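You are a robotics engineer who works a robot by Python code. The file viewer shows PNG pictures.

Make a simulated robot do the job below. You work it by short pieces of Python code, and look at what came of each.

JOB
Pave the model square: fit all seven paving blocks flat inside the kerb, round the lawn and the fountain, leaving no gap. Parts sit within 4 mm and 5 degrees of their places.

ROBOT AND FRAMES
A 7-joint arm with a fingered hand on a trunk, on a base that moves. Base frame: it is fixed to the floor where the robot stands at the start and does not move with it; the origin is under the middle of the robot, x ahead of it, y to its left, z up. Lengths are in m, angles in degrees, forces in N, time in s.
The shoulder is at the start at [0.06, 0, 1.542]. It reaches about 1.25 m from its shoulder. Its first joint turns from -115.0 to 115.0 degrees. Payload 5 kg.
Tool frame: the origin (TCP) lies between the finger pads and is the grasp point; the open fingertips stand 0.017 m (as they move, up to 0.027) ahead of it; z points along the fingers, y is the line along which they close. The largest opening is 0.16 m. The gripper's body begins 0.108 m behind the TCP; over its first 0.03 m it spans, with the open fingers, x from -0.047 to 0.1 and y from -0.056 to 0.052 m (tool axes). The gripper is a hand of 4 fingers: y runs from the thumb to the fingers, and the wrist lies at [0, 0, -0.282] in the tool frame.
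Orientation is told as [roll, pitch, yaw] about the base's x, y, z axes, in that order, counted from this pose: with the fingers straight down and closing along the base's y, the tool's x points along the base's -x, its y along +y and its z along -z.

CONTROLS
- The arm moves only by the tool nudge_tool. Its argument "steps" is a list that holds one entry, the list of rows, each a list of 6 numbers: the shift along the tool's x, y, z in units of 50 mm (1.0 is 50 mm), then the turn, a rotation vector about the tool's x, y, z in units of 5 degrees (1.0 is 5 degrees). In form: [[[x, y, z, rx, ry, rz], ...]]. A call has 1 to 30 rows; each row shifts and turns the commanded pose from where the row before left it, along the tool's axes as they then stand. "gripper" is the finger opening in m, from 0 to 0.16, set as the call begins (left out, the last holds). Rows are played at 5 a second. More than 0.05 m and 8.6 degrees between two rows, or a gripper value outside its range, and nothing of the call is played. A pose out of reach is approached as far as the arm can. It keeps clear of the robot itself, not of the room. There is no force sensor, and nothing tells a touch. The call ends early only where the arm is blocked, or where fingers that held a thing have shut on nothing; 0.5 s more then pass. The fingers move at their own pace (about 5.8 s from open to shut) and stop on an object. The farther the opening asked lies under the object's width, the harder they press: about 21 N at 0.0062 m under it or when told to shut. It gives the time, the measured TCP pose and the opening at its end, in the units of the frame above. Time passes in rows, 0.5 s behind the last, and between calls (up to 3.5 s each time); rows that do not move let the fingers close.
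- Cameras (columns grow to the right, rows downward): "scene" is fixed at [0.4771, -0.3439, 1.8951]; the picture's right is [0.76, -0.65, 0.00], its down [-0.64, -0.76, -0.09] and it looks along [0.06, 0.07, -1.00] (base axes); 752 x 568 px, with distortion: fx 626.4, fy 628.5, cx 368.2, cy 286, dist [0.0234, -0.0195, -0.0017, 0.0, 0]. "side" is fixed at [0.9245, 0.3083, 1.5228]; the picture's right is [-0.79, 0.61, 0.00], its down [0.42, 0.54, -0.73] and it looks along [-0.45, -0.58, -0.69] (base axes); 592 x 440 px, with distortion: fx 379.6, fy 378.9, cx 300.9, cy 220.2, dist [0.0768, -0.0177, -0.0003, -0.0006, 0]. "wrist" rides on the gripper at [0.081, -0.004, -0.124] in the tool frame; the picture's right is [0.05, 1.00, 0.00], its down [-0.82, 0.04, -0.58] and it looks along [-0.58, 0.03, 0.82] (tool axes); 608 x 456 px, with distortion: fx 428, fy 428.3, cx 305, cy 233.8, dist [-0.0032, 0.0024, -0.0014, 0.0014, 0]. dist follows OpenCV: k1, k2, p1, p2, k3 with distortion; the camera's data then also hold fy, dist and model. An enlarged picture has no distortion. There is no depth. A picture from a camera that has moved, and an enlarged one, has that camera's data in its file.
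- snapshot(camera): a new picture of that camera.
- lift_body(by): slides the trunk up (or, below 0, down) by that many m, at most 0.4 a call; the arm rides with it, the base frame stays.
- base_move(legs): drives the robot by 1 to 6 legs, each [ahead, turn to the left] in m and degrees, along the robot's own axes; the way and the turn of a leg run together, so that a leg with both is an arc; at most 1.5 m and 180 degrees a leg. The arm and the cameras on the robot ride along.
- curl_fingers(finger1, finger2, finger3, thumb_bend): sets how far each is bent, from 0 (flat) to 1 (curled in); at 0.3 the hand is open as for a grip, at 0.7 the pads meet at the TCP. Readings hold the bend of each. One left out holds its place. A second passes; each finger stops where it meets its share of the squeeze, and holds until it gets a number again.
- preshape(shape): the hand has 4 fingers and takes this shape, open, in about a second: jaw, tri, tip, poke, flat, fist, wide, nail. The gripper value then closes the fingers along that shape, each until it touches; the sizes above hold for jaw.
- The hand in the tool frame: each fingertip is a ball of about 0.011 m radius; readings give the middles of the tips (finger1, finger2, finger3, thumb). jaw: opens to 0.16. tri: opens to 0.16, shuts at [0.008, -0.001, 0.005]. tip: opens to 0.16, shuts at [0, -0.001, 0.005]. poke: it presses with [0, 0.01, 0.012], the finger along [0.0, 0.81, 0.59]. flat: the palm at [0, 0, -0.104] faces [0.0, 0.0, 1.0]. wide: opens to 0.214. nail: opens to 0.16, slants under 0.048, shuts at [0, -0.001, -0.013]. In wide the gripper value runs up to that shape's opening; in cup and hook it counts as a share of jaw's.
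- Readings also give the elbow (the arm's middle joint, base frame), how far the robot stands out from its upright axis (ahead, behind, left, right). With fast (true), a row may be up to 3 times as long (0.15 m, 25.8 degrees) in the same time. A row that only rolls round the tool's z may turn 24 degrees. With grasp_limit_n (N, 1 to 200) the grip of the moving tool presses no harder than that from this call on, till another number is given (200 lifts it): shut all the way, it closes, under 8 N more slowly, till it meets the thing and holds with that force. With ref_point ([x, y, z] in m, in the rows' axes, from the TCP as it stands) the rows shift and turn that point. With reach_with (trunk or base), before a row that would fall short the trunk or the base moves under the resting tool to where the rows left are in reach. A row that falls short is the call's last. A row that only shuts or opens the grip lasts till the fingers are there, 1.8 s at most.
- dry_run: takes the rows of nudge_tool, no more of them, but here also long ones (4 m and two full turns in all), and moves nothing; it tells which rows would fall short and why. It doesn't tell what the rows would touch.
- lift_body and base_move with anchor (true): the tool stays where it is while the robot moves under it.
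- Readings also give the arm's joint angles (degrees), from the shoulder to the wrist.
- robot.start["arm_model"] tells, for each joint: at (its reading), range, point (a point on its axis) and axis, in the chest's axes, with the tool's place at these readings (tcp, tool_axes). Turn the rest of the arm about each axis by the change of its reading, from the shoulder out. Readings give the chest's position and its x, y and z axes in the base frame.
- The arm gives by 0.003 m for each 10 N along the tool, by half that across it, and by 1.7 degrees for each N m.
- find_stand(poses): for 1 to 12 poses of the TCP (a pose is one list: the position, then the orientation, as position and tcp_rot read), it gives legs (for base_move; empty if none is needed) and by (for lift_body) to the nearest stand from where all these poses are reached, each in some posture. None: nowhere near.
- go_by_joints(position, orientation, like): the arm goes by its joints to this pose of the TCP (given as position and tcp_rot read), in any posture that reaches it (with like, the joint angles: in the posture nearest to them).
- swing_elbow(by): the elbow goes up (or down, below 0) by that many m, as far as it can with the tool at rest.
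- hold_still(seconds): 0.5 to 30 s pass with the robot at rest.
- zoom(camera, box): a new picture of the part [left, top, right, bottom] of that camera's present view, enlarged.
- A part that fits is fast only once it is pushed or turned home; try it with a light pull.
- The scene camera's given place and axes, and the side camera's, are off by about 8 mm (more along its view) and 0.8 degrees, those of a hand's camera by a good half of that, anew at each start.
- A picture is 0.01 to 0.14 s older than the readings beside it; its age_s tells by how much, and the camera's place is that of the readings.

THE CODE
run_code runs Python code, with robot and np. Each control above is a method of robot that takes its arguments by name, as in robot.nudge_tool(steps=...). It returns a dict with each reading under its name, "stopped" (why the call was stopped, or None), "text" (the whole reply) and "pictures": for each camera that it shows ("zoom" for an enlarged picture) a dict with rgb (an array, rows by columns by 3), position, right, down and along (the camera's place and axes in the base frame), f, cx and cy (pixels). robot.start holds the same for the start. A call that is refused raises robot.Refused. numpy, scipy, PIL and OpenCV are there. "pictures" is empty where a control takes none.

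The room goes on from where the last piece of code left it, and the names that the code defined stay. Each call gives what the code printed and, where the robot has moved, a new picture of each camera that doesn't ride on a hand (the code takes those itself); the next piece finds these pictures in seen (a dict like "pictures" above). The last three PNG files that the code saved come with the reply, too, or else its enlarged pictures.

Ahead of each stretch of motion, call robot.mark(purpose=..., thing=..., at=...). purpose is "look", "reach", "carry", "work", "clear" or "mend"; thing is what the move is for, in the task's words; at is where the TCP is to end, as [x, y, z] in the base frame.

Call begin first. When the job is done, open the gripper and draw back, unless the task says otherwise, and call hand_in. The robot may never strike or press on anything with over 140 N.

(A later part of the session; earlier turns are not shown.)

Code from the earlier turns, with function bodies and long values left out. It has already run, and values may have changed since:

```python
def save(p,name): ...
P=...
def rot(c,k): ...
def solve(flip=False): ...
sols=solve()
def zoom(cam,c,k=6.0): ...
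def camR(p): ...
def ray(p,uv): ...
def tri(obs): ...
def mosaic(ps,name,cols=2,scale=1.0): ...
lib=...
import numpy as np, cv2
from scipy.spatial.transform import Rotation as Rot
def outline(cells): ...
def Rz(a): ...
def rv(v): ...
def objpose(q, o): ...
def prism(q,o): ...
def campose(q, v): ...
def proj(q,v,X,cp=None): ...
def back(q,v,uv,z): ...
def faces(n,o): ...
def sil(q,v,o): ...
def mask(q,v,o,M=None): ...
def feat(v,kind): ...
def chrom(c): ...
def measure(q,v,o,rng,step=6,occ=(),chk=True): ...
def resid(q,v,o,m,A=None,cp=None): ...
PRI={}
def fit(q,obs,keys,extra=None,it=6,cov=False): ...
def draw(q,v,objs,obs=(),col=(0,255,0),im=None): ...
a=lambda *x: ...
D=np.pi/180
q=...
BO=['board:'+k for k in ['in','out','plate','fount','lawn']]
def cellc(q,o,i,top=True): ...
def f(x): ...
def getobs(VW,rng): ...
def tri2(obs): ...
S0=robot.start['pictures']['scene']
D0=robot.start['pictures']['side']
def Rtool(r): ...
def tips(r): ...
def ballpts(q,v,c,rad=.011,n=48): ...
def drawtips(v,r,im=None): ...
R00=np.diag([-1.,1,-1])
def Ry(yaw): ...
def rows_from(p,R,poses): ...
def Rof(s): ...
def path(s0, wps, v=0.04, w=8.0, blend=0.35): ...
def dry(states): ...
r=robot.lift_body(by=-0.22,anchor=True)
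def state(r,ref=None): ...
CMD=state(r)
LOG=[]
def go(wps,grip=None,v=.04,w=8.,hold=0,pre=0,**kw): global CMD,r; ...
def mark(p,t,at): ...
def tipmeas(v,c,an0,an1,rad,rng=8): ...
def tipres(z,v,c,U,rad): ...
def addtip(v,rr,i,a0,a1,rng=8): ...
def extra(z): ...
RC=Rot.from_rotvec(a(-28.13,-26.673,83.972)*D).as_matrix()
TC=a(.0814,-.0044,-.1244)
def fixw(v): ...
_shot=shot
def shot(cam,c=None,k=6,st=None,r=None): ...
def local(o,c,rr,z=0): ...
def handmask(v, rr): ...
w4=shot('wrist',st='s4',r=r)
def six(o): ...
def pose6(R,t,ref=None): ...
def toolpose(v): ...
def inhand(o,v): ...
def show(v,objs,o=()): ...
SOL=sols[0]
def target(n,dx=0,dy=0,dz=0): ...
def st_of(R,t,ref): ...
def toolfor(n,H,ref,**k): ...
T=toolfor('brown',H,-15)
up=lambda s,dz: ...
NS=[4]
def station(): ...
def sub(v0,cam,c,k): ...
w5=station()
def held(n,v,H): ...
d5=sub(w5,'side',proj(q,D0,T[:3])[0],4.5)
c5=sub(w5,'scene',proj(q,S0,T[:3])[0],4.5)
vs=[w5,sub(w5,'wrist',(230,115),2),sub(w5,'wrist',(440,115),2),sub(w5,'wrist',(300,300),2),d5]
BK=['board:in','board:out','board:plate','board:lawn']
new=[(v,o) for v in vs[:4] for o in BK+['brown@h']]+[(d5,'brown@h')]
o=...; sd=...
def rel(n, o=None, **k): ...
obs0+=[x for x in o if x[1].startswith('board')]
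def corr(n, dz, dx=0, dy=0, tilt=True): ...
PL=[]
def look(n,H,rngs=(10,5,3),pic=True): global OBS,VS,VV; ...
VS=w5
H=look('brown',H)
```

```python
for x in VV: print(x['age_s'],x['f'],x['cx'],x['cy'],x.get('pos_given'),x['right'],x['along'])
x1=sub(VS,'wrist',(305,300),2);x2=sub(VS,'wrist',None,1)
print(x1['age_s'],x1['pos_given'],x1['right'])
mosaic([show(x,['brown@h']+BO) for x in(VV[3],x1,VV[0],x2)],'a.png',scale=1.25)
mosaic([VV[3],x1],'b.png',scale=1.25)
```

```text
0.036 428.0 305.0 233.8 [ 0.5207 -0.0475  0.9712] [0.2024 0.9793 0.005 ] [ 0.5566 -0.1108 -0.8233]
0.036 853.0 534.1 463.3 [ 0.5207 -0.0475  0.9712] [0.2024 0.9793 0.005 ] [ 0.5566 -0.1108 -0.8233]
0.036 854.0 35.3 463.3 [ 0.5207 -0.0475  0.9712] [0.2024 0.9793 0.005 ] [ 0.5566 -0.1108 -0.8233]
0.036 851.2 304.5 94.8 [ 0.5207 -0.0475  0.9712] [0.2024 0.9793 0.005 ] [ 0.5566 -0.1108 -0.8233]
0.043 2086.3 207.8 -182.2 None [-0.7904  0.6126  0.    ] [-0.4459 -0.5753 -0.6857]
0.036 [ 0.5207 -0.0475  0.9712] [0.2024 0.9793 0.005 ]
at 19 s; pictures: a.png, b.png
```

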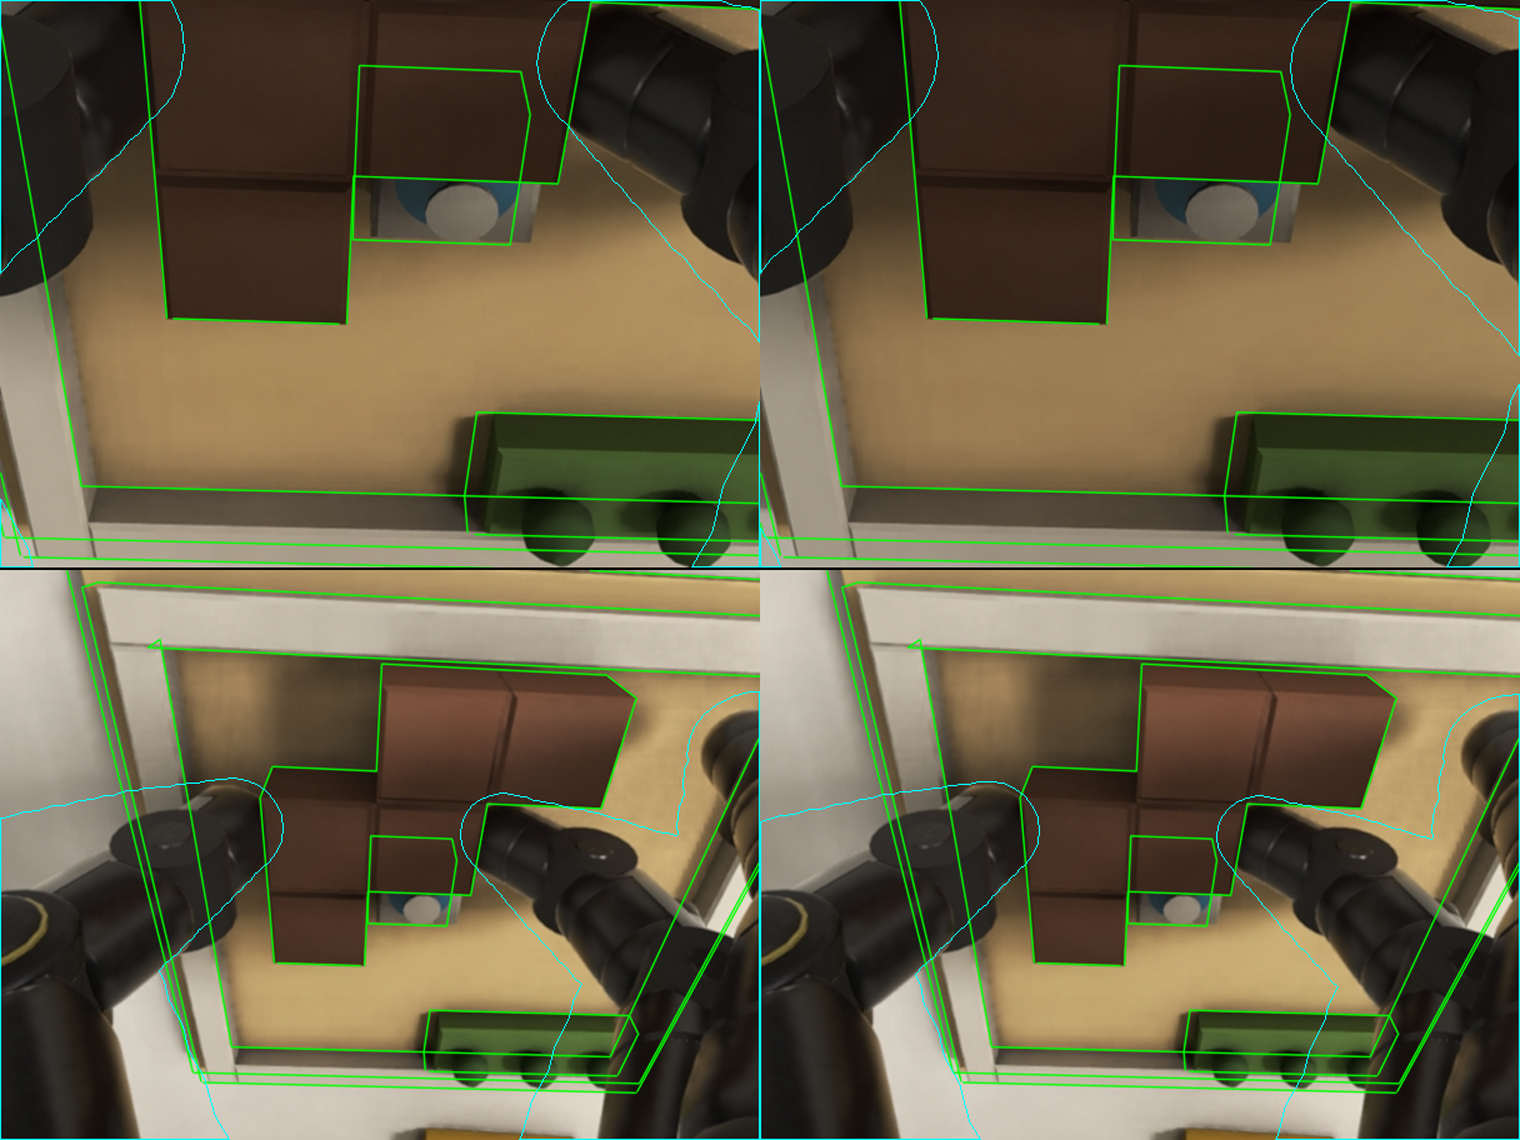

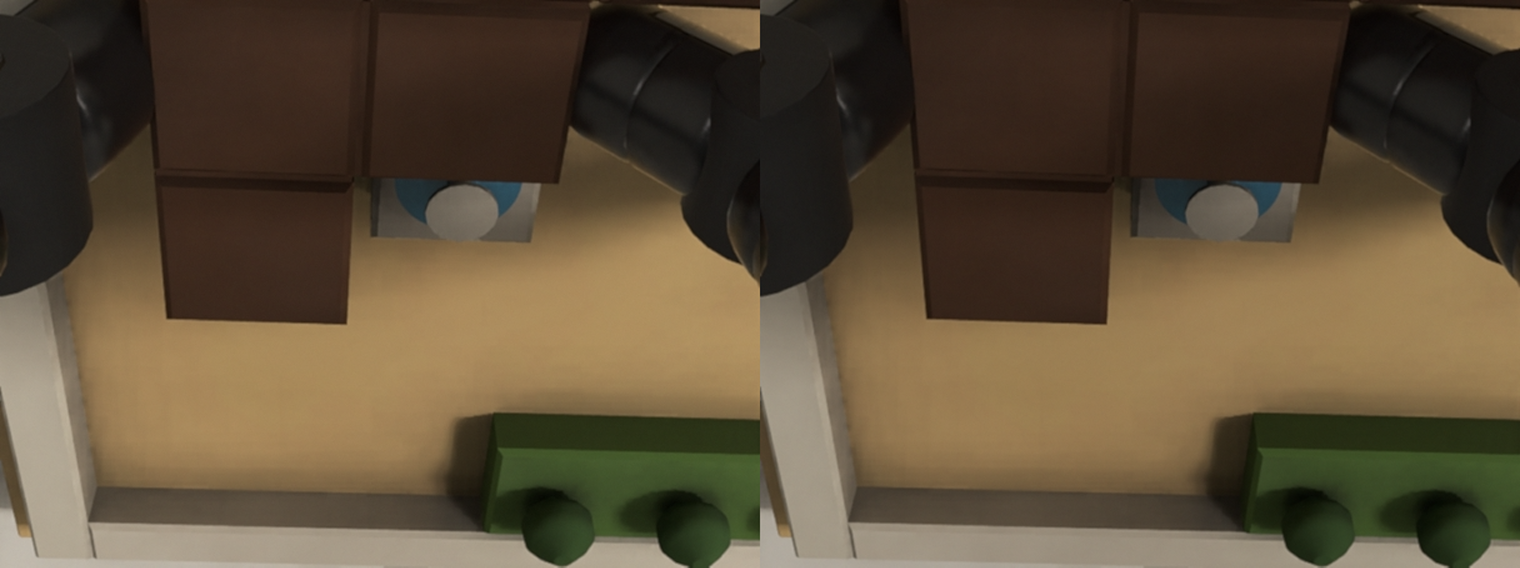

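```python
src=lib[lib.index('def measure'):lib.index('def resid')]
src=src.replace("        G=np.sqrt(G*G2)\n","""        G=np.sqrt(G*G2)
        if brd:
            wv=np.array([1,-1,0.]) if o.endswith('lawn') else np.array([-1,0,1.]) if o.endswith('plate') else np.array([1,0,-1.])
            G=np.gradient(pi@wv,axis=1)*2
        elif nm in('gray','black'):
            pch=prof(feat(v,'chr'));G=np.maximum(G2,np.linalg.norm(np.gradient(pch,axis=1),axis=2)*4)
        else:
            G=np.linalg.norm(np.gradient(pi,axis=1),axis=2)*2
""")
exec(src)
obs0=[x for x in obs0 if x[0].get('st')!='s5']
base=[(v,o) for v,o,m in obs0]
Rb,_=objpose(q,'board')
for s in('s5','s6'): q[s][:3]+=Rb@a(0,-.0033,0)
q['brown@h'][:2]+=(Rb@a(0,-.0033,0))[:2]
new=[(v,o) for v in vs[1:4]+VV[1:4] for o in BO]
for rng in(6,4,3):
    o=getobs(base,3 if rng<6 else 3) if rng==6 else o
    o2=getobs(new+[(v,'brown@h') for v in VV],rng);e,sd=fit(q,o+o2,[k for k in q if k!='brown@g'],extra,it=4)
for k in ['z0','p','g','h','tp','hk','ai','ao','ck','af','fxy','hf','lxy','scene','side','wrist','s0','s2','s3','s5','s6','board','brown@h']: print(k,q[k]*1000,sd[k]*1000)
print(e,rel('brown'))
mosaic([show(x,['brown@h']+BO,o2) for x in VV[1:]],'a.png',scale=1.25)
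```

```text
z0 [801.0624] [0.4264]
p [29.8989] [0.0296]
g [0.5849] [0.0229]
h [20.7359] [0.199]
tp [9.2201] [0.11]
hk [10.9819] [0.3122]
ai [90.1801] [0.0699]
ao [103.7825] [0.0791]
ck [1.2] [0.3]
af [14.5244] [0.031]
fxy [-14.9319 -14.933 ] [0.0396 0.0376]
hf [13.7363] [0.3131]
lxy [60.5269  0.684 ] [0.0599 0.0506]
scene [-5.9655  5.7163 -1.6196 -4.3406 13.4566 -5.8682] [0.9574 0.9055 0.6893 0.7576 0.8365 0.7845]
side [-2.6318  4.9739 -1.4147 -0.9812  3.6509 -6.7231] [0.9584 0.5531 0.7368 0.3847 0.7452 0.5168]
wrist [ 2.2409  0.9465  1.5326  5.0395 -3.1091  3.6243] [0.3532 0.4213 0.432  0.8138 0.9047 0.9444]
s0 [-0.0604  0.5763  0.0932  0.5679 -0.2841 -0.3111] [0.3933 0.4498 0.4453 0.937  0.9419 0.8079]
s2 [ 0.0538 -0.979  -0.5611 -0.107   0.6299 -0.5568] [0.3572 0.3402 0.3233 0.929  0.9599 0.7676]
s3 [-0.401   0.1628  0.3531  0.1847  0.1654 -0.1315] [0.3653 0.3477 0.3505 1.3694 1.3906 1.2803]
s5 [ 0.2197 -0.9946  0.2444 -1.082   1.0609 -0.0453] [0.4748 0.4473 0.3248 0.9692 0.913  0.7531]
s6 [-0.7344 -0.8487 -0.5441  1.315   0.2711 -0.8909] [0.4743 0.4454 0.322  0.9592 0.8744 0.7466]
board [ 651.5831  -46.5284 -257.1182] [0.4843 0.3992 0.8026]
brown@h [ 623.6144  -88.41   2880.737   826.6063   -2.1049   -1.4928] [0.4639 0.3779 1.6388 0.443  4.3487 4.8201]
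0.1981471105454055 [-1.3598 -2.6348 16.2131 -0.0947 -0.1136 -0.2141]
at 19 s; pictures: a.png
```

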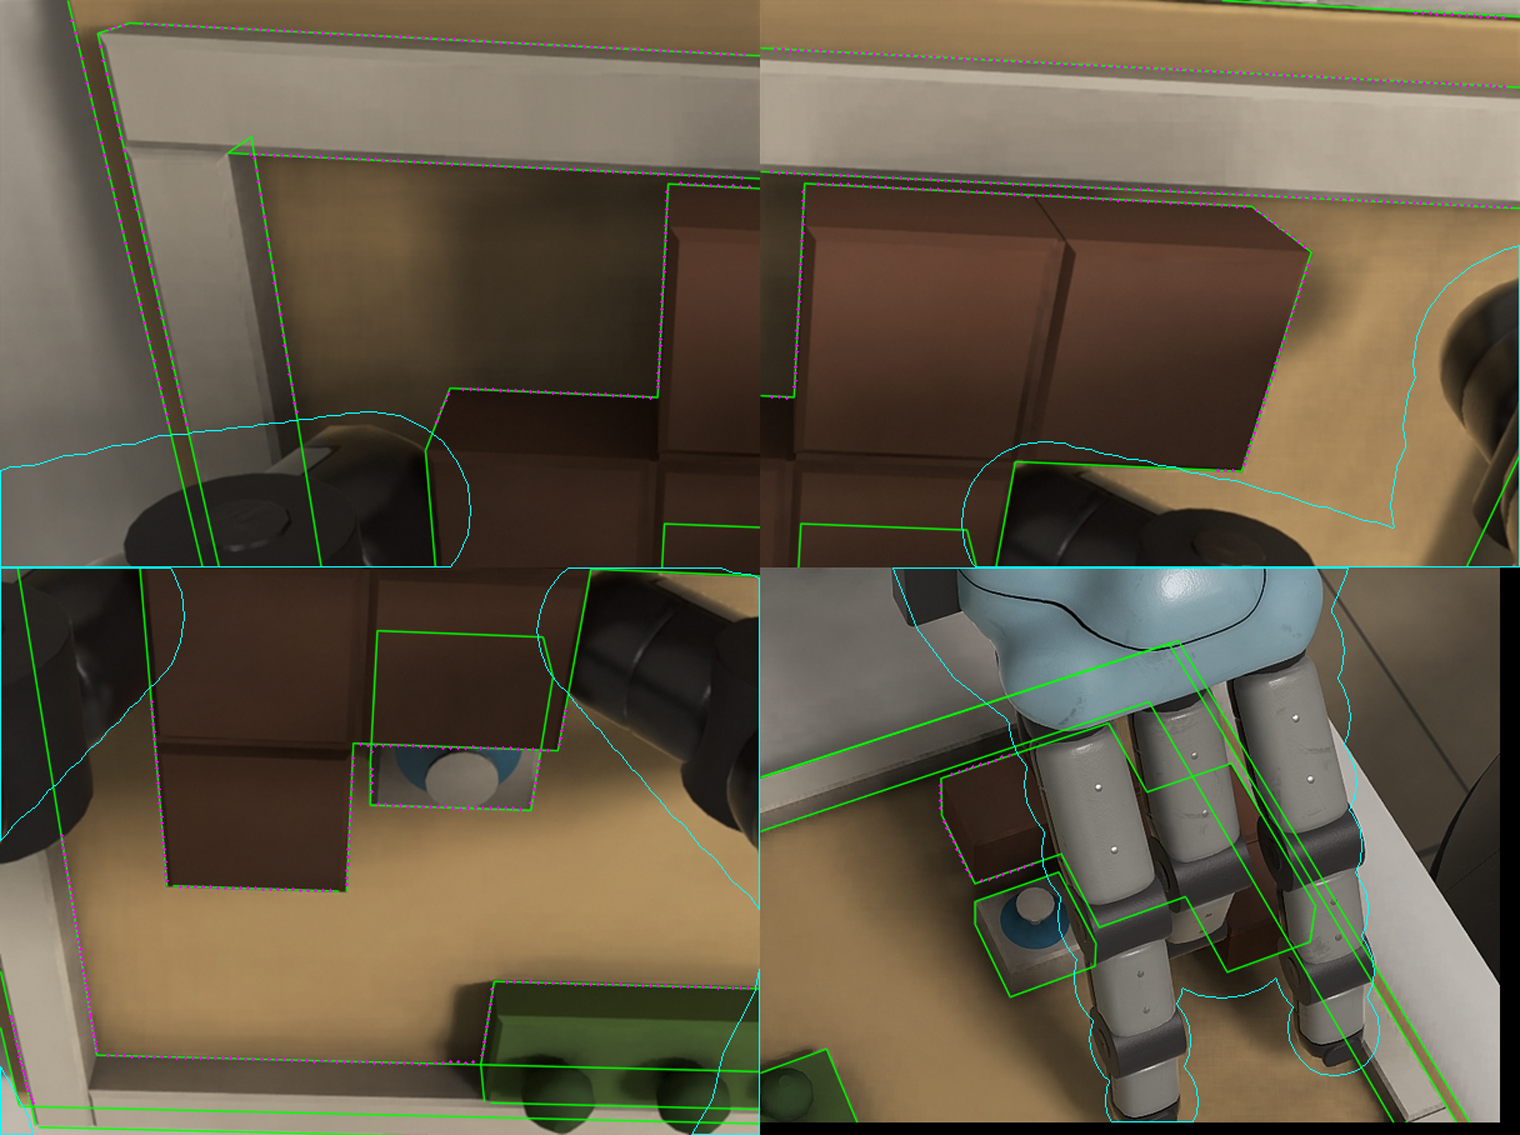

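```python
obs0=o+[x for x in o2 if x[1].startswith('board')]
print((toolpose(w5)[1]-LOG[-2][0][:3])*1e3,(toolpose(VS)[1]-LOG[-1][0][:3])*1e3)
H=inhand('brown@h',VS)
go([corr('brown',.015,dx=-.0001,dy=-.0002,tilt=False)],v=.01,hold=1)
H=look('brown',H,rngs=(14,6,3))
```

```text
[ 0.3331 -0.9239  1.1619] [-0.6056  0.0823 -0.0512]
rows 2 t 19.9 stopped None 
 meas [  0.6001  -0.0635   0.8433 -14.5018   0.4657   0.6026] err mm/deg [-0.1  -0.44  0.07 -0.02 -0.08  0.25] 
 width 0.0543 tips [0.0004, 0.0364, 0.0062] [0.0001, -0.0391, 0.0049] joints [33.5, 61.2, 31.0, 116.3, 103.8, -27.5, 162.1]
fit 0.2 station [-0.1407 -0.5752 -0.3263  0.09    0.0105 -0.0898] true-cmd [-0.3394 -0.5803 -0.0113] 
rel [ 0.3835 -0.7612 15.0261 -0.1046 -0.1442 -0.2008] bend [0.27, 0.57, 0.27, 0.56]
at 20 s; pictures: scene, side, a.png
```

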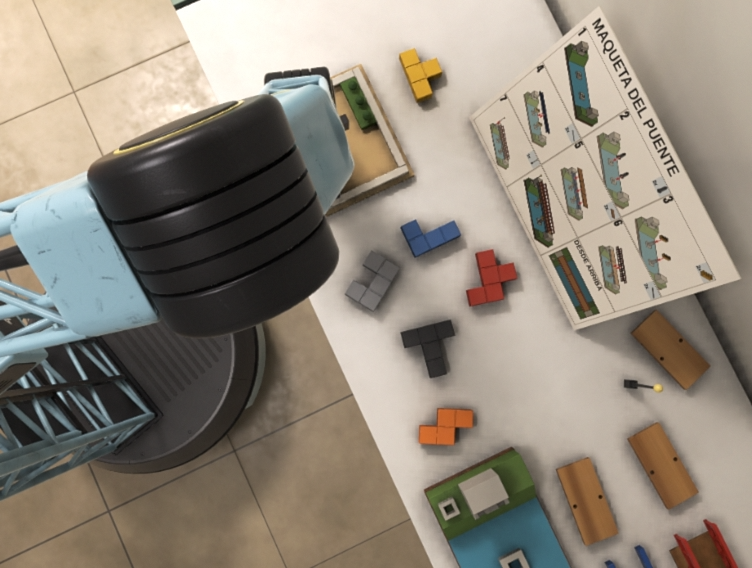

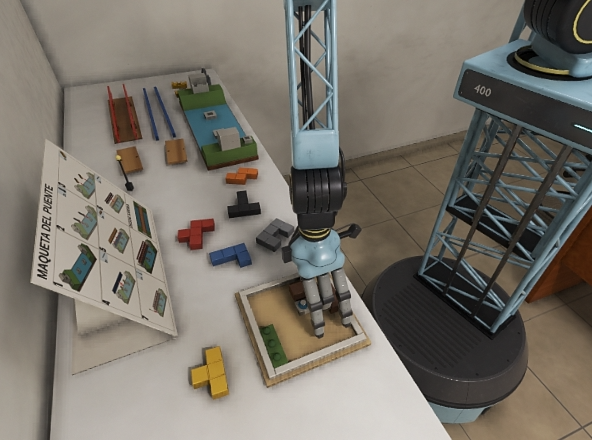

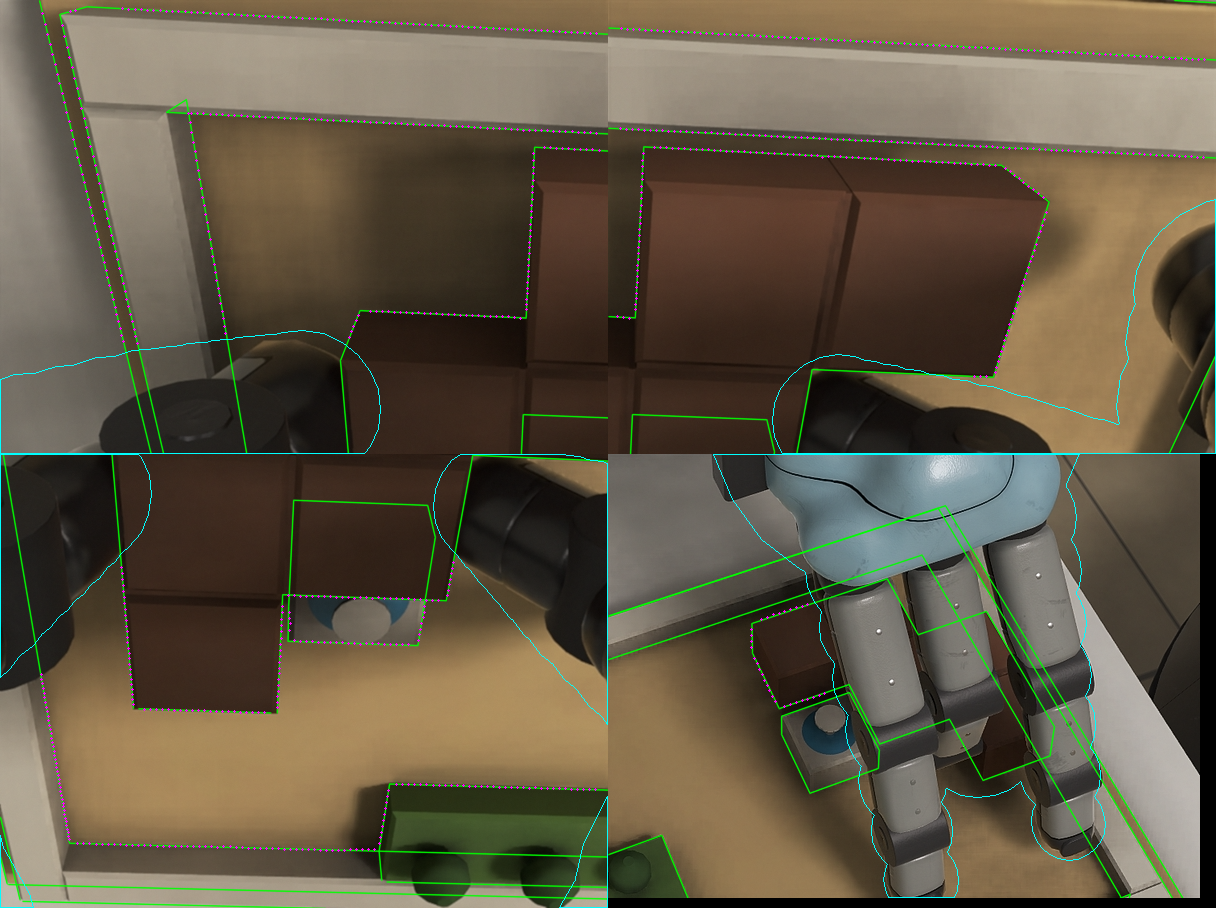

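```python
go([corr('brown',.0003,dx=0,dy=-.0002,tilt=False)],v=.004,hold=1)
H=look('brown',H,rngs=(10,5,3))
```

```text
rows 7 t 21.9 stopped None 
 meas [  0.5992  -0.0614   0.8288 -14.2016   0.438    0.5081] err mm/deg [-0.81  1.01  0.3   0.08 -0.11  0.16] 
 width 0.0543 tips [0.0004, 0.0364, 0.0062] [0.0001, -0.0391, 0.0049] joints [32.4, 62.5, 29.8, 115.7, 102.1, -26.5, 163.3]
fit 0.21 station [ 0.0559 -0.7479  0.5281  0.1125 -0.0137 -0.0483] true-cmd [-0.8006  0.0741  0.8276] 
rel [-0.7187  0.2271  1.5598 -0.1123  0.4642  0.2226] bend [0.27, 0.57, 0.27, 0.56]
at 22 s; pictures: scene, side, a.png
```

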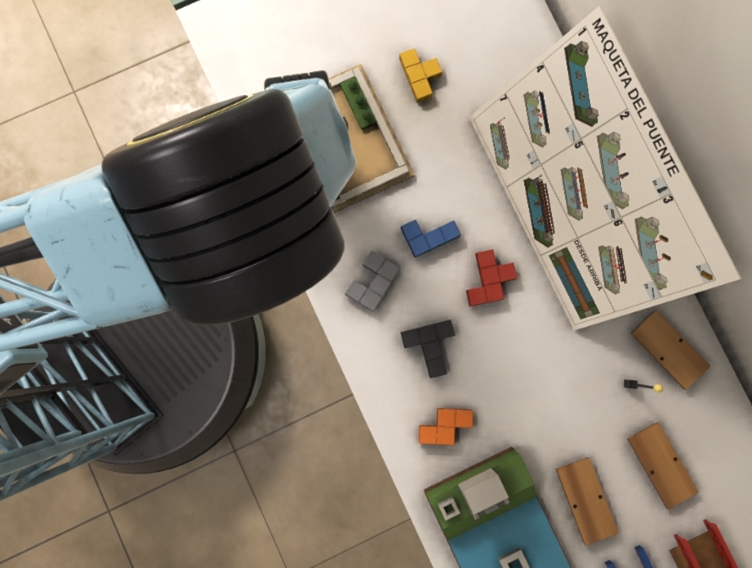

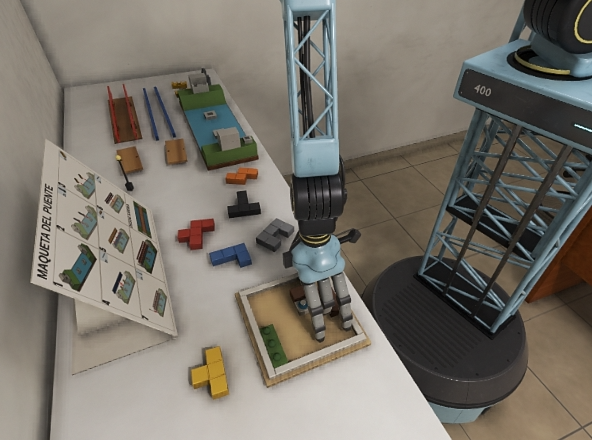

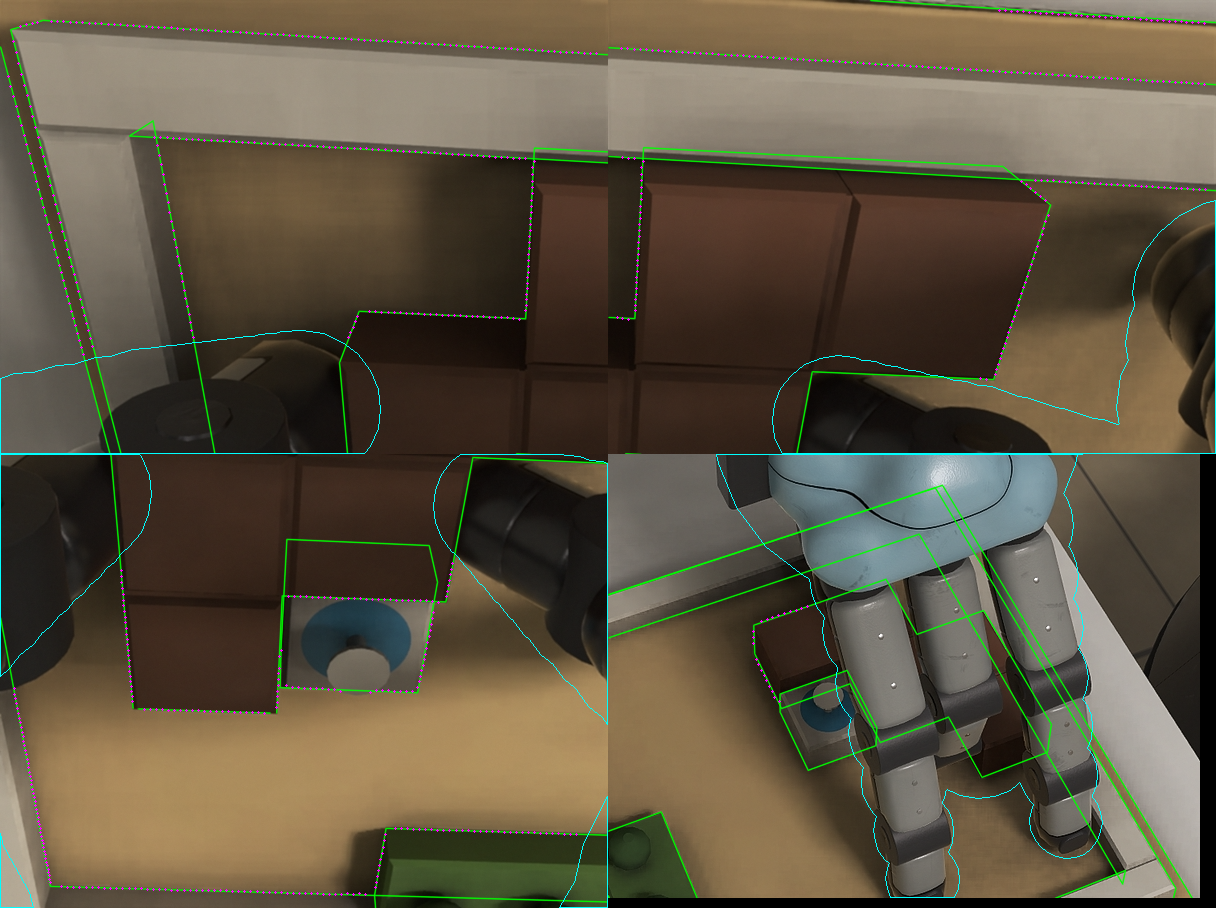

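```python
mark('clear','brown paving block',CMD)
go([up(CMD,-.0006)],grip=.066,hold=3)
print(r['fingertips'],r['bend'])
H=look('brown',H,rngs=(10,5,3))
```

```text
rows 4 t 24.1 stopped None 
 meas [  0.5979  -0.0614   0.8273 -14.2013   0.4135   0.4111] err mm/deg [-2.11  1.01 -0.6   0.08 -0.13  0.06] 
 width 0.0616 tips [0.0008, 0.0403, 0.0062] [-0.0006, -0.0443, 0.0035] joints [32.2, 62.4, 29.5, 115.8, 101.7, -26.2, 164.0]
[[0.0297, 0.121, -0.012], [0.0008, 0.0403, 0.0062], [-0.0296, 0.1215, -0.0119], [-0.0006, -0.0443, 0.0035]] [0.04, 0.56, 0.04, 0.54]
fit 0.24 station [-0.4593 -0.2084  0.2638  0.088   0.054   0.0026] true-cmd [-1.4739  0.9101  0.1067] 
rel [-0.745  -0.8042  1.4984  0.5477  0.2335  0.1223] bend [0.04, 0.56, 0.04, 0.54]
at 24 s; pictures: scene, side, a.png
```

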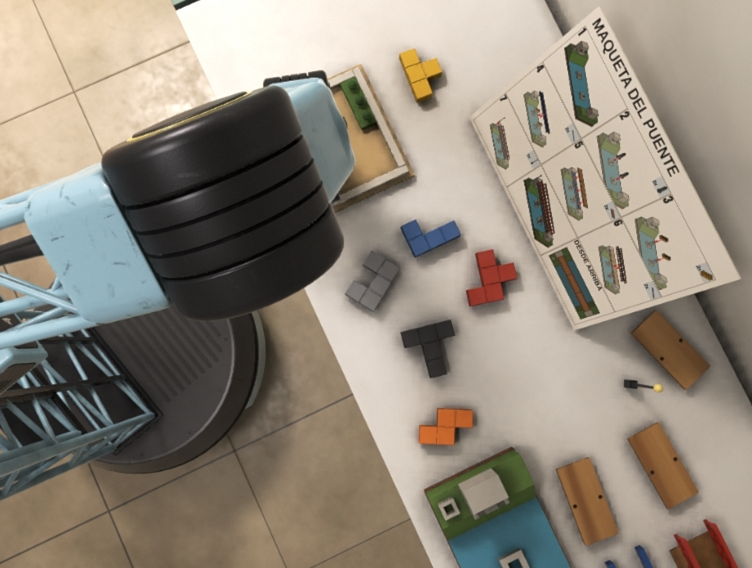

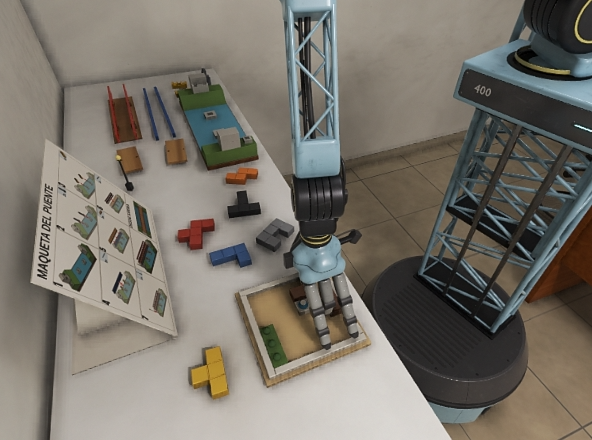

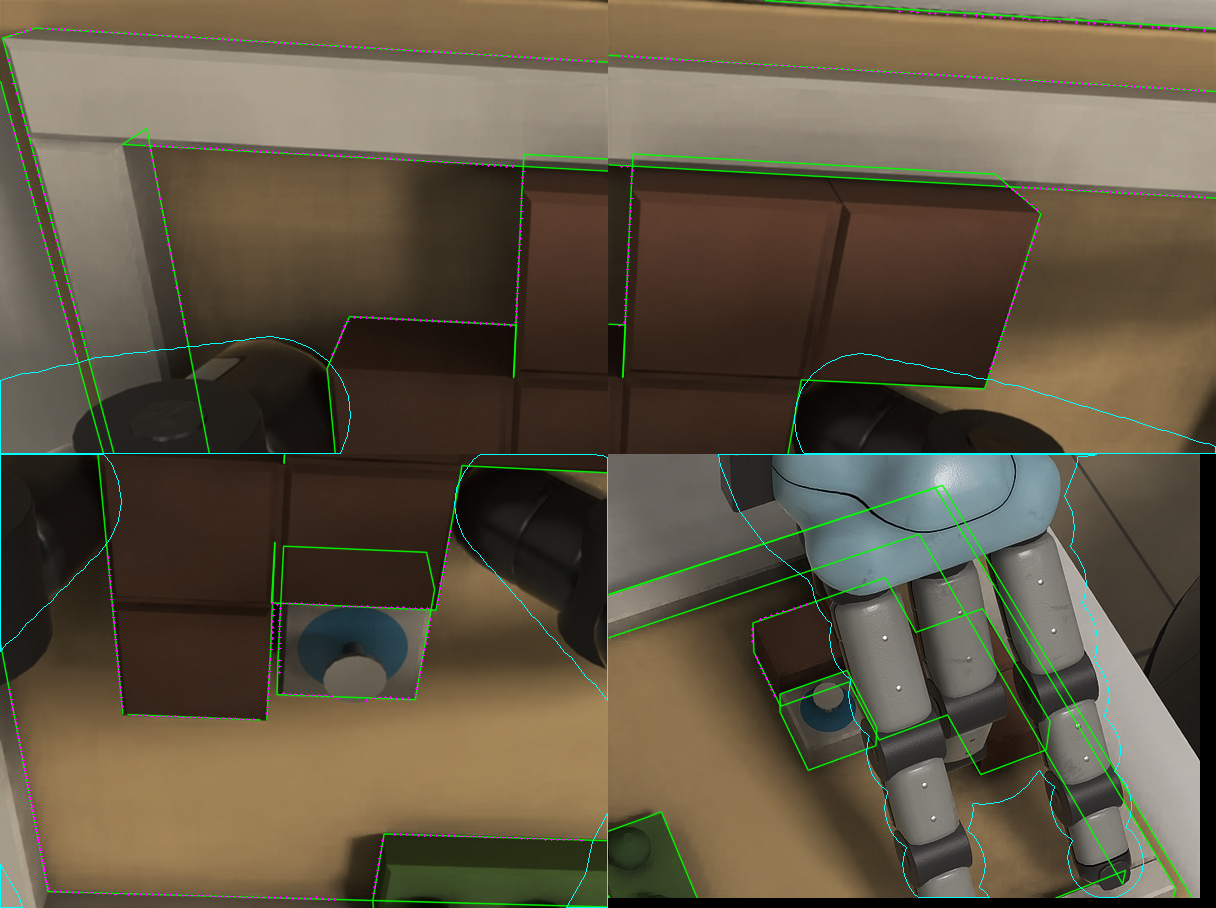

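```python
ZB=.0012   # the modelled bottom edge is the top of a hidden chamfer
def gpose(n,c,rr,dyaw,z=.0214):
    g=local(n+'@0',c,rr,z);return np.r_[g,q[n+'@0'][2]/D+dyaw,0,0]
def placed(n):
    x=q[n+'@h'].copy();x[3]=q['z0'][0]+q['tp'][0]+ZB;x[4:]=0;q[n+'@p']=x;PL.append(n+'@p')
placed('brown')
mark('clear','brown paving block',up(CMD,.045))
go([up(CMD,.045)],v=.025)
print(r['bend'])
G=gpose('yellow',.08,1,0)
mark('reach','yellow paving block',G)
go([np.r_[(CMD[:2]+G[:2])/2,.90,-16],up(G,.055)],grip=.104)
def lookpick(n,others=(),rngs=(12,6,3)):
    global VS,OBS,VV
    VS=v=station();o=n+'@0';u=proj(q,v,prism(q,o))
    VV=[v,sub(v,'wrist',(u.min(0)+u.max(0))/2,1.6)]
    for x in VV: x['occ']=[k+'@0' for k in P if k+'@p' not in PL]
    for rng in rngs:
        OBS=getobs([(VV[1],o)]+[(v,k) for k in others],rng);e,sd=fit(q,OBS,[v['st']],it=4)
    d=toolpose(v)[1]-CMD[:3]
    print('fit',round(e,2),'true-cmd',d*1e3,q[v['st']][3:]/D)
    mosaic([show(x,[o]+list(others),OBS) for x in VV],'a.png');return d
d=lookpick('yellow')
```

```text
rows 4 t 25.3 stopped None 
 meas [  0.6004  -0.0612   0.8734 -14.3017   0.5833   0.2641] err mm/deg [ 0.39  1.21  0.5  -0.02  0.04 -0.09] 
 width 0.066 tips [0.0007, 0.0433, 0.0069] [0.0006, -0.0462, 0.0047] joints [34.8, 58.3, 33.0, 118.0, 106.7, -28.4, 159.5]
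[0.01, 0.53, 0.01, 0.53]
rows 8 t 27.4 stopped None 
 meas [  0.8484  -0.0449   0.8766 -18.7997   0.0342   0.4109] err mm/deg [-1.92  3.05 -0.86  0.25  0.03  0.41] 
 width 0.1033 tips [0.0003, 0.0634, 0.0059] [0.0003, -0.0638, 0.0045] joints [27.6, 74.5, 42.9, 76.3, 123.6, -51.8, 138.6]
fit 0.26 true-cmd [-2.6855  2.1669 -2.0249] [ 0.0132  0.0082 -0.0342]
at 27 s; pictures: scene, side, a.png
```

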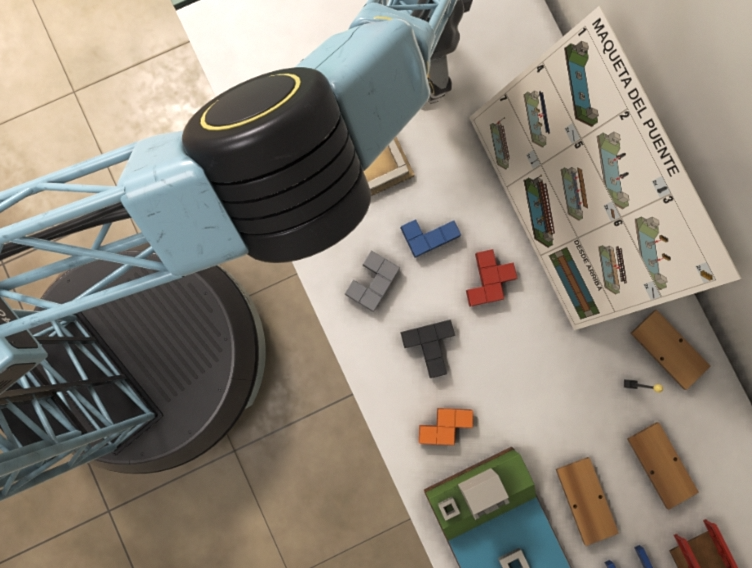

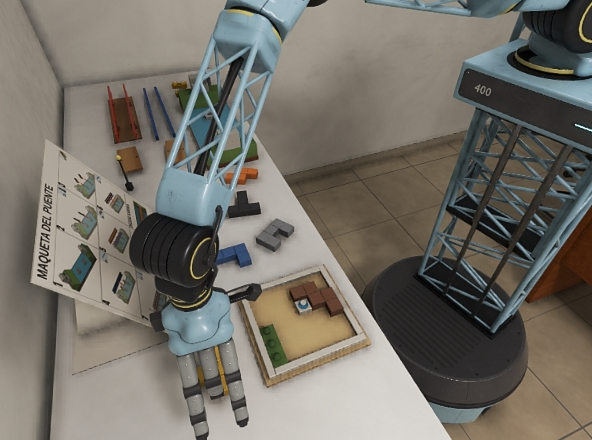

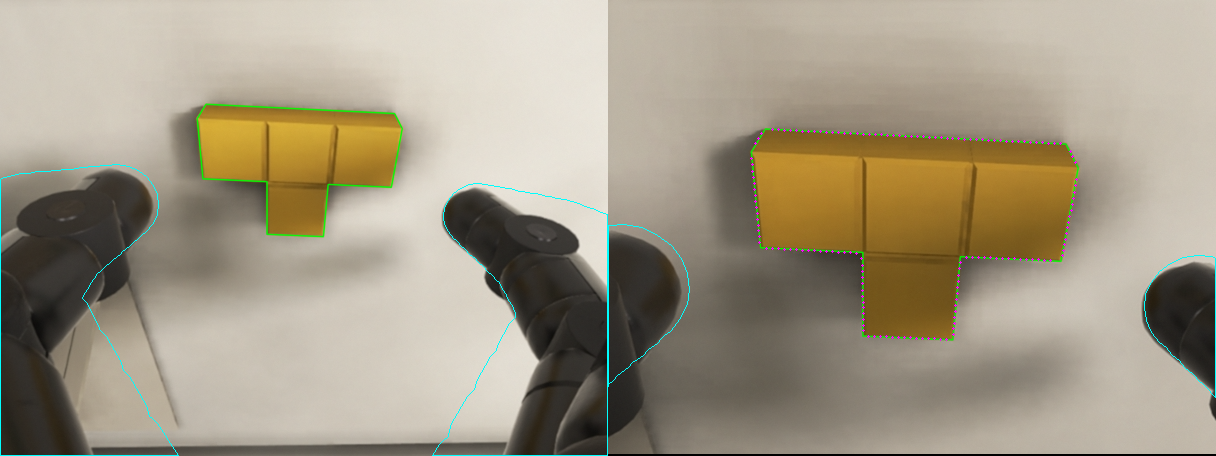

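```python
obs0+=OBS
go([G-np.r_[.7*d,0,0,0]],v=.018)
d=lookpick('yellow');print('to grasp',(toolpose(VS)[1]-G[:3])*1e3,r['bend'])
```

```text
rows 5 t 28.9 stopped None 
 meas [  0.8522  -0.0479   0.8244 -18.7998  -0.0302   0.2216] err mm/deg [ 0.    1.56  0.52  0.25 -0.03  0.22] 
 width 0.1033 tips [0.0003, 0.0634, 0.0059] [0.0003, -0.0638, 0.0045] joints [26.4, 78.9, 41.2, 72.8, 122.2, -49.8, 138.0]
fit 0.14 true-cmd [-0.4291  0.5753 -0.2869] [ 0.0017 -0.0014 -0.0009]
to grasp [ 1.4508 -0.9415  1.1306] [0.01, 0.44, 0.01, 0.44]
at 29 s; pictures: scene, side, a.png
```

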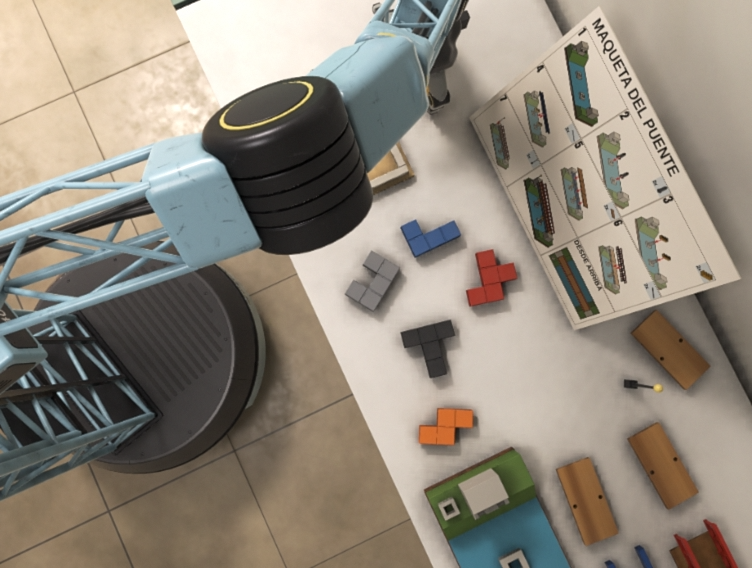

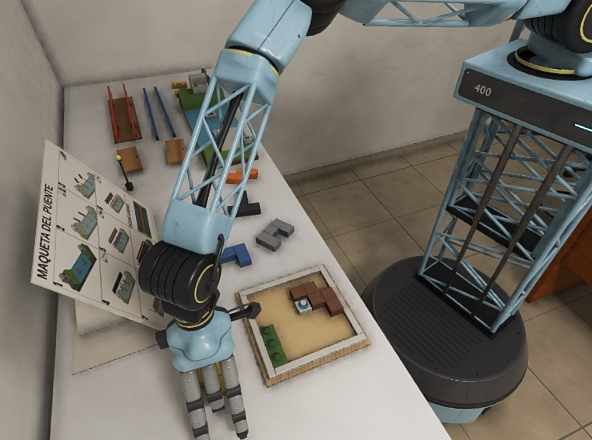

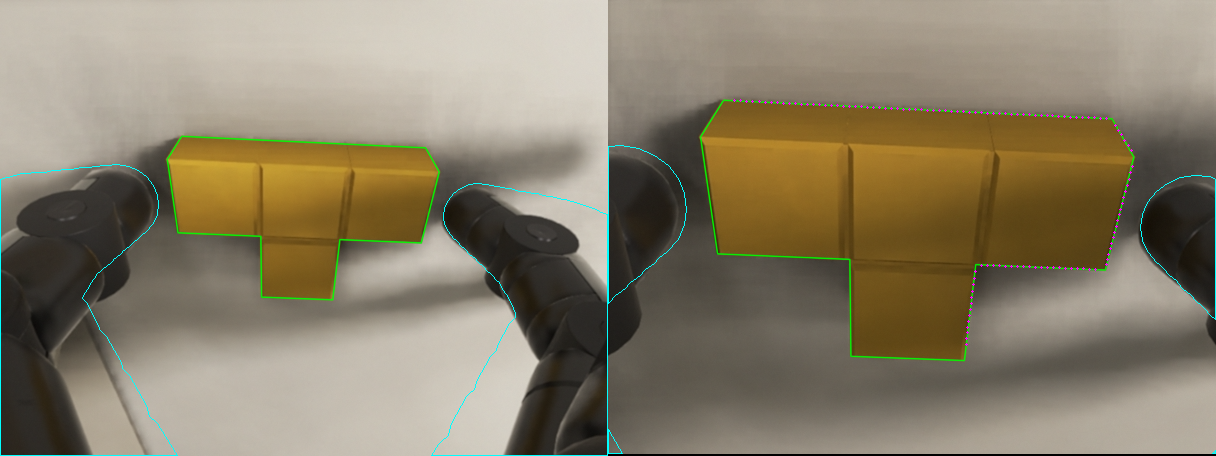

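```python
_mask=mask
def mask(q,v,o,M=None):
    if M is None: M=np.zeros(v['rgb'].shape[:2],np.uint8)
    R,t=campose(q,v);Y=(prism(q,o)-t)@R
    if Y[:,2].min()<.03 or (np.linalg.norm(Y[:,:2],axis=1)/Y[:,2]).min()>1.3: return M
    return _mask(q,v,o,M)
def pinch(n,b):
    global r
    r=robot.curl_fingers(finger2=b,thumb_bend=b);print(r['time'],r['stopped'],r['width'],r['bend'],r['fingertips'])
    return lookgrip(n)
def lookgrip(n):
    global VS
    VS=v=station();o=n+'@h';q[o]=six(n+'@0')
    for rng in(12,6,3):
        ob=getobs([(v,o)],rng);e,sd=fit(q,ob,[o],it=4)
    H=inhand(o,v);c=np.r_[np.mean(P[n],0)*[1,-1]*q['p'][0],q['h'][0]]
    print('fit',round(e,2),'moved',(q[o]-six(n+'@0'))*[1e3,1e3,1/D,1e3,1/D,1/D],'top centre in tool',(H[0]@c+H[1])*1e3)
    mosaic([show(v,[o],ob)],'a.png',1,1.3);return H
H=pinch('yellow',.6)
```

```text
30.0 None 0.1599 [0.01, 0.45, 0.01, 0.54] [[0.0307, 0.1248, -0.016], [0.0005, 0.0603, 0.0066], [-0.0302, 0.1253, -0.0145], [0.0009, -0.0464, 0.0055]]
fit 0.13 moved [10.5682 34.6256  2.0984  5.1047  4.8554 -1.2752] top centre in tool [-2.7818 34.4906  0.3013]
at 30 s; pictures: scene, side, a.png
```

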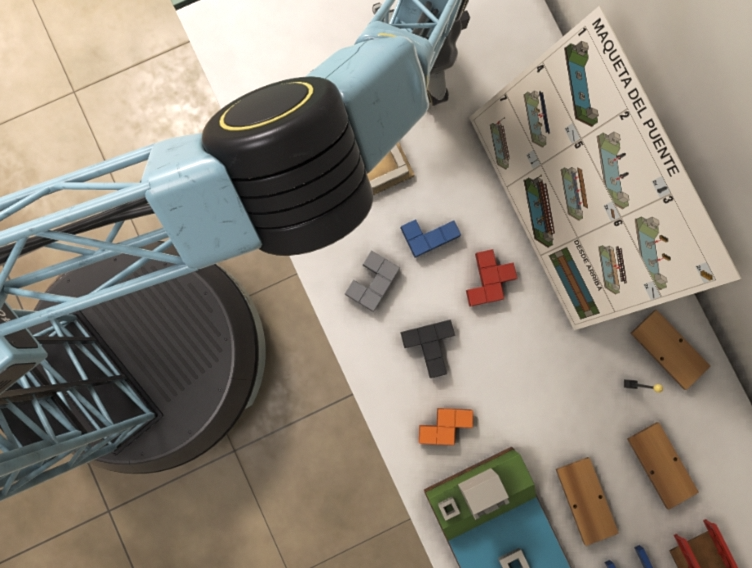

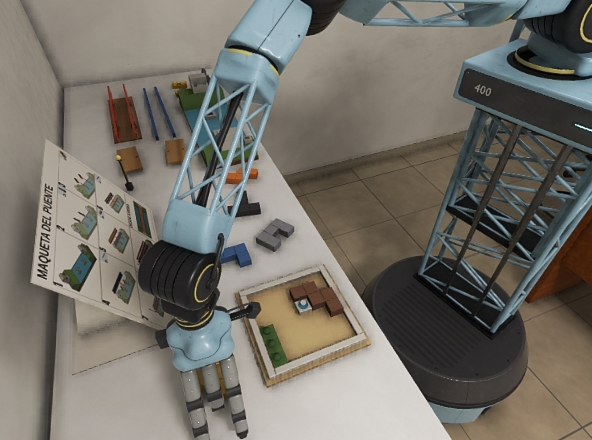

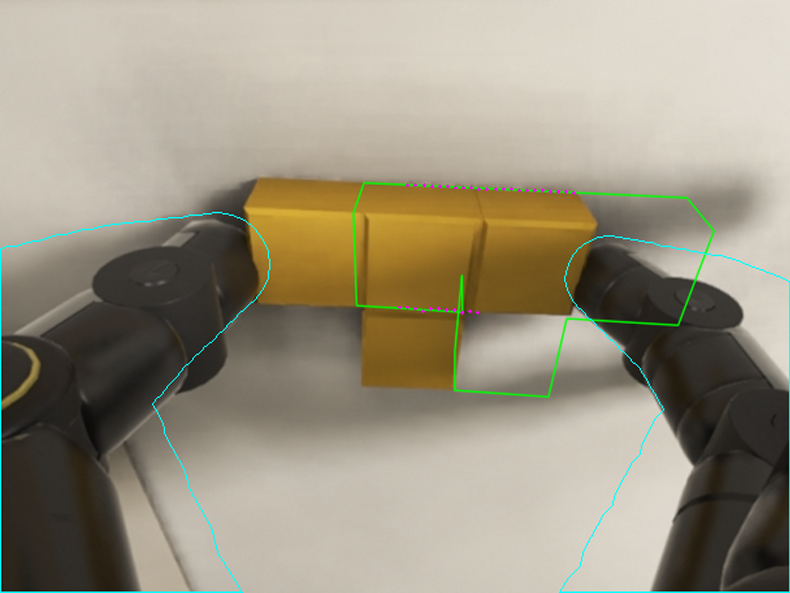

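```python
def pc(rr):
    F=np.array(rr['fingertips']);return (F[1,1]-.0106+F[3,1]+.0128)/2
def prior(o): PRI[o]=(q[o].copy(),a(.004,.004,3*D,.003,3*D,3*D))
def lookgrip(n):
    global VS,PC
    VS=v=station();o=n+'@h';q[o]=six(n+'@0');Rt,tt=toolpose(v);PC=pc(r)
    q[o][:2]+=(Rt[:,1]*(PC-Rt[:,1]@(G[:3]-tt)))[:2];prior(o)
    for rng in(10,6,3):
        ob=getobs([(v,o)],rng);e,sd=fit(q,ob,[o],it=4)
    H=inhand(o,v);c=np.r_[np.mean(P[n],0)*[1,-1]*q['p'][0],q['h'][0]]
    print('fit',round(e,2),'moved',(q[o]-six(n+'@0'))*[1e3,1e3,1/D,1e3,1/D,1/D],'top centre in tool',(H[0]@c+H[1])*1e3)
    mosaic([show(v,[o],ob)],'a.png',1,1.3);return H
def held(n,v,H):
    global PC
    Rt,tt=toolpose(v);q[n+'@h']=pose6(Rt@H[0],tt+Rt@(H[1]+a(0,pc(r)-PC,0)));PC=pc(r);prior(n+'@h')
H=lookgrip('yellow')
T=toolfor('yellow',H,165);print(T)
print(dry([up(CMD,.06),np.r_[.77,-.03,.89,70],up(T,.06),T]))
print(r['text'])
```

```text
fit 0.2 moved [ 2.8908  6.4913 -0.2341  0.2383 -0.6219  0.6892] top centre in tool [-3.4909  7.0563  2.0753]
[  0.7043  -0.0067   0.833  165.6009  -0.7425   0.4246]
every row is in reach
fingertips at the last pose, as now bent (base frame): [[0.701, -0.135, 0.849], [0.688, -0.065, 0.826], [0.643, -0.12, 0.849], [0.714, 0.038, 0.827]]
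time: 30.0
position: [0.8521, -0.0482, 0.8247]
tcp_rot: [-0.1, 0.2, -18.8]
width: 0.1599
shape: fingers
bend: [0.01, 0.45, 0.01, 0.54]
fingertips: [[0.0307, 0.1248, -0.016], [0.0005, 0.0603, 0.0066], [-0.0302, 0.1253, -0.0145], [0.0009, -0.0464, 0.0055]]
joint angles: [26.5, 78.8, 41.2, 72.9, 122.2, -49.8, 138.0]
elbow: [0.5158, -0.1933, 1.3864]
trunk travel left (down, up): [-0.677, 0.313]
robot x, y, heading: [0.0001, 0.0011, -0.0]
stands out: [0.936, 0.31, 0.35, 0.35]
chest position: [-0.0003, -0.0006, 1.3232]
chest axes: [[1.0, 0.0, -0.0001], [0.0, 1.0, 0.0001], [0.0001, -0.0001, 1.0]]
at 30 s; pictures: scene, side, a.png
```

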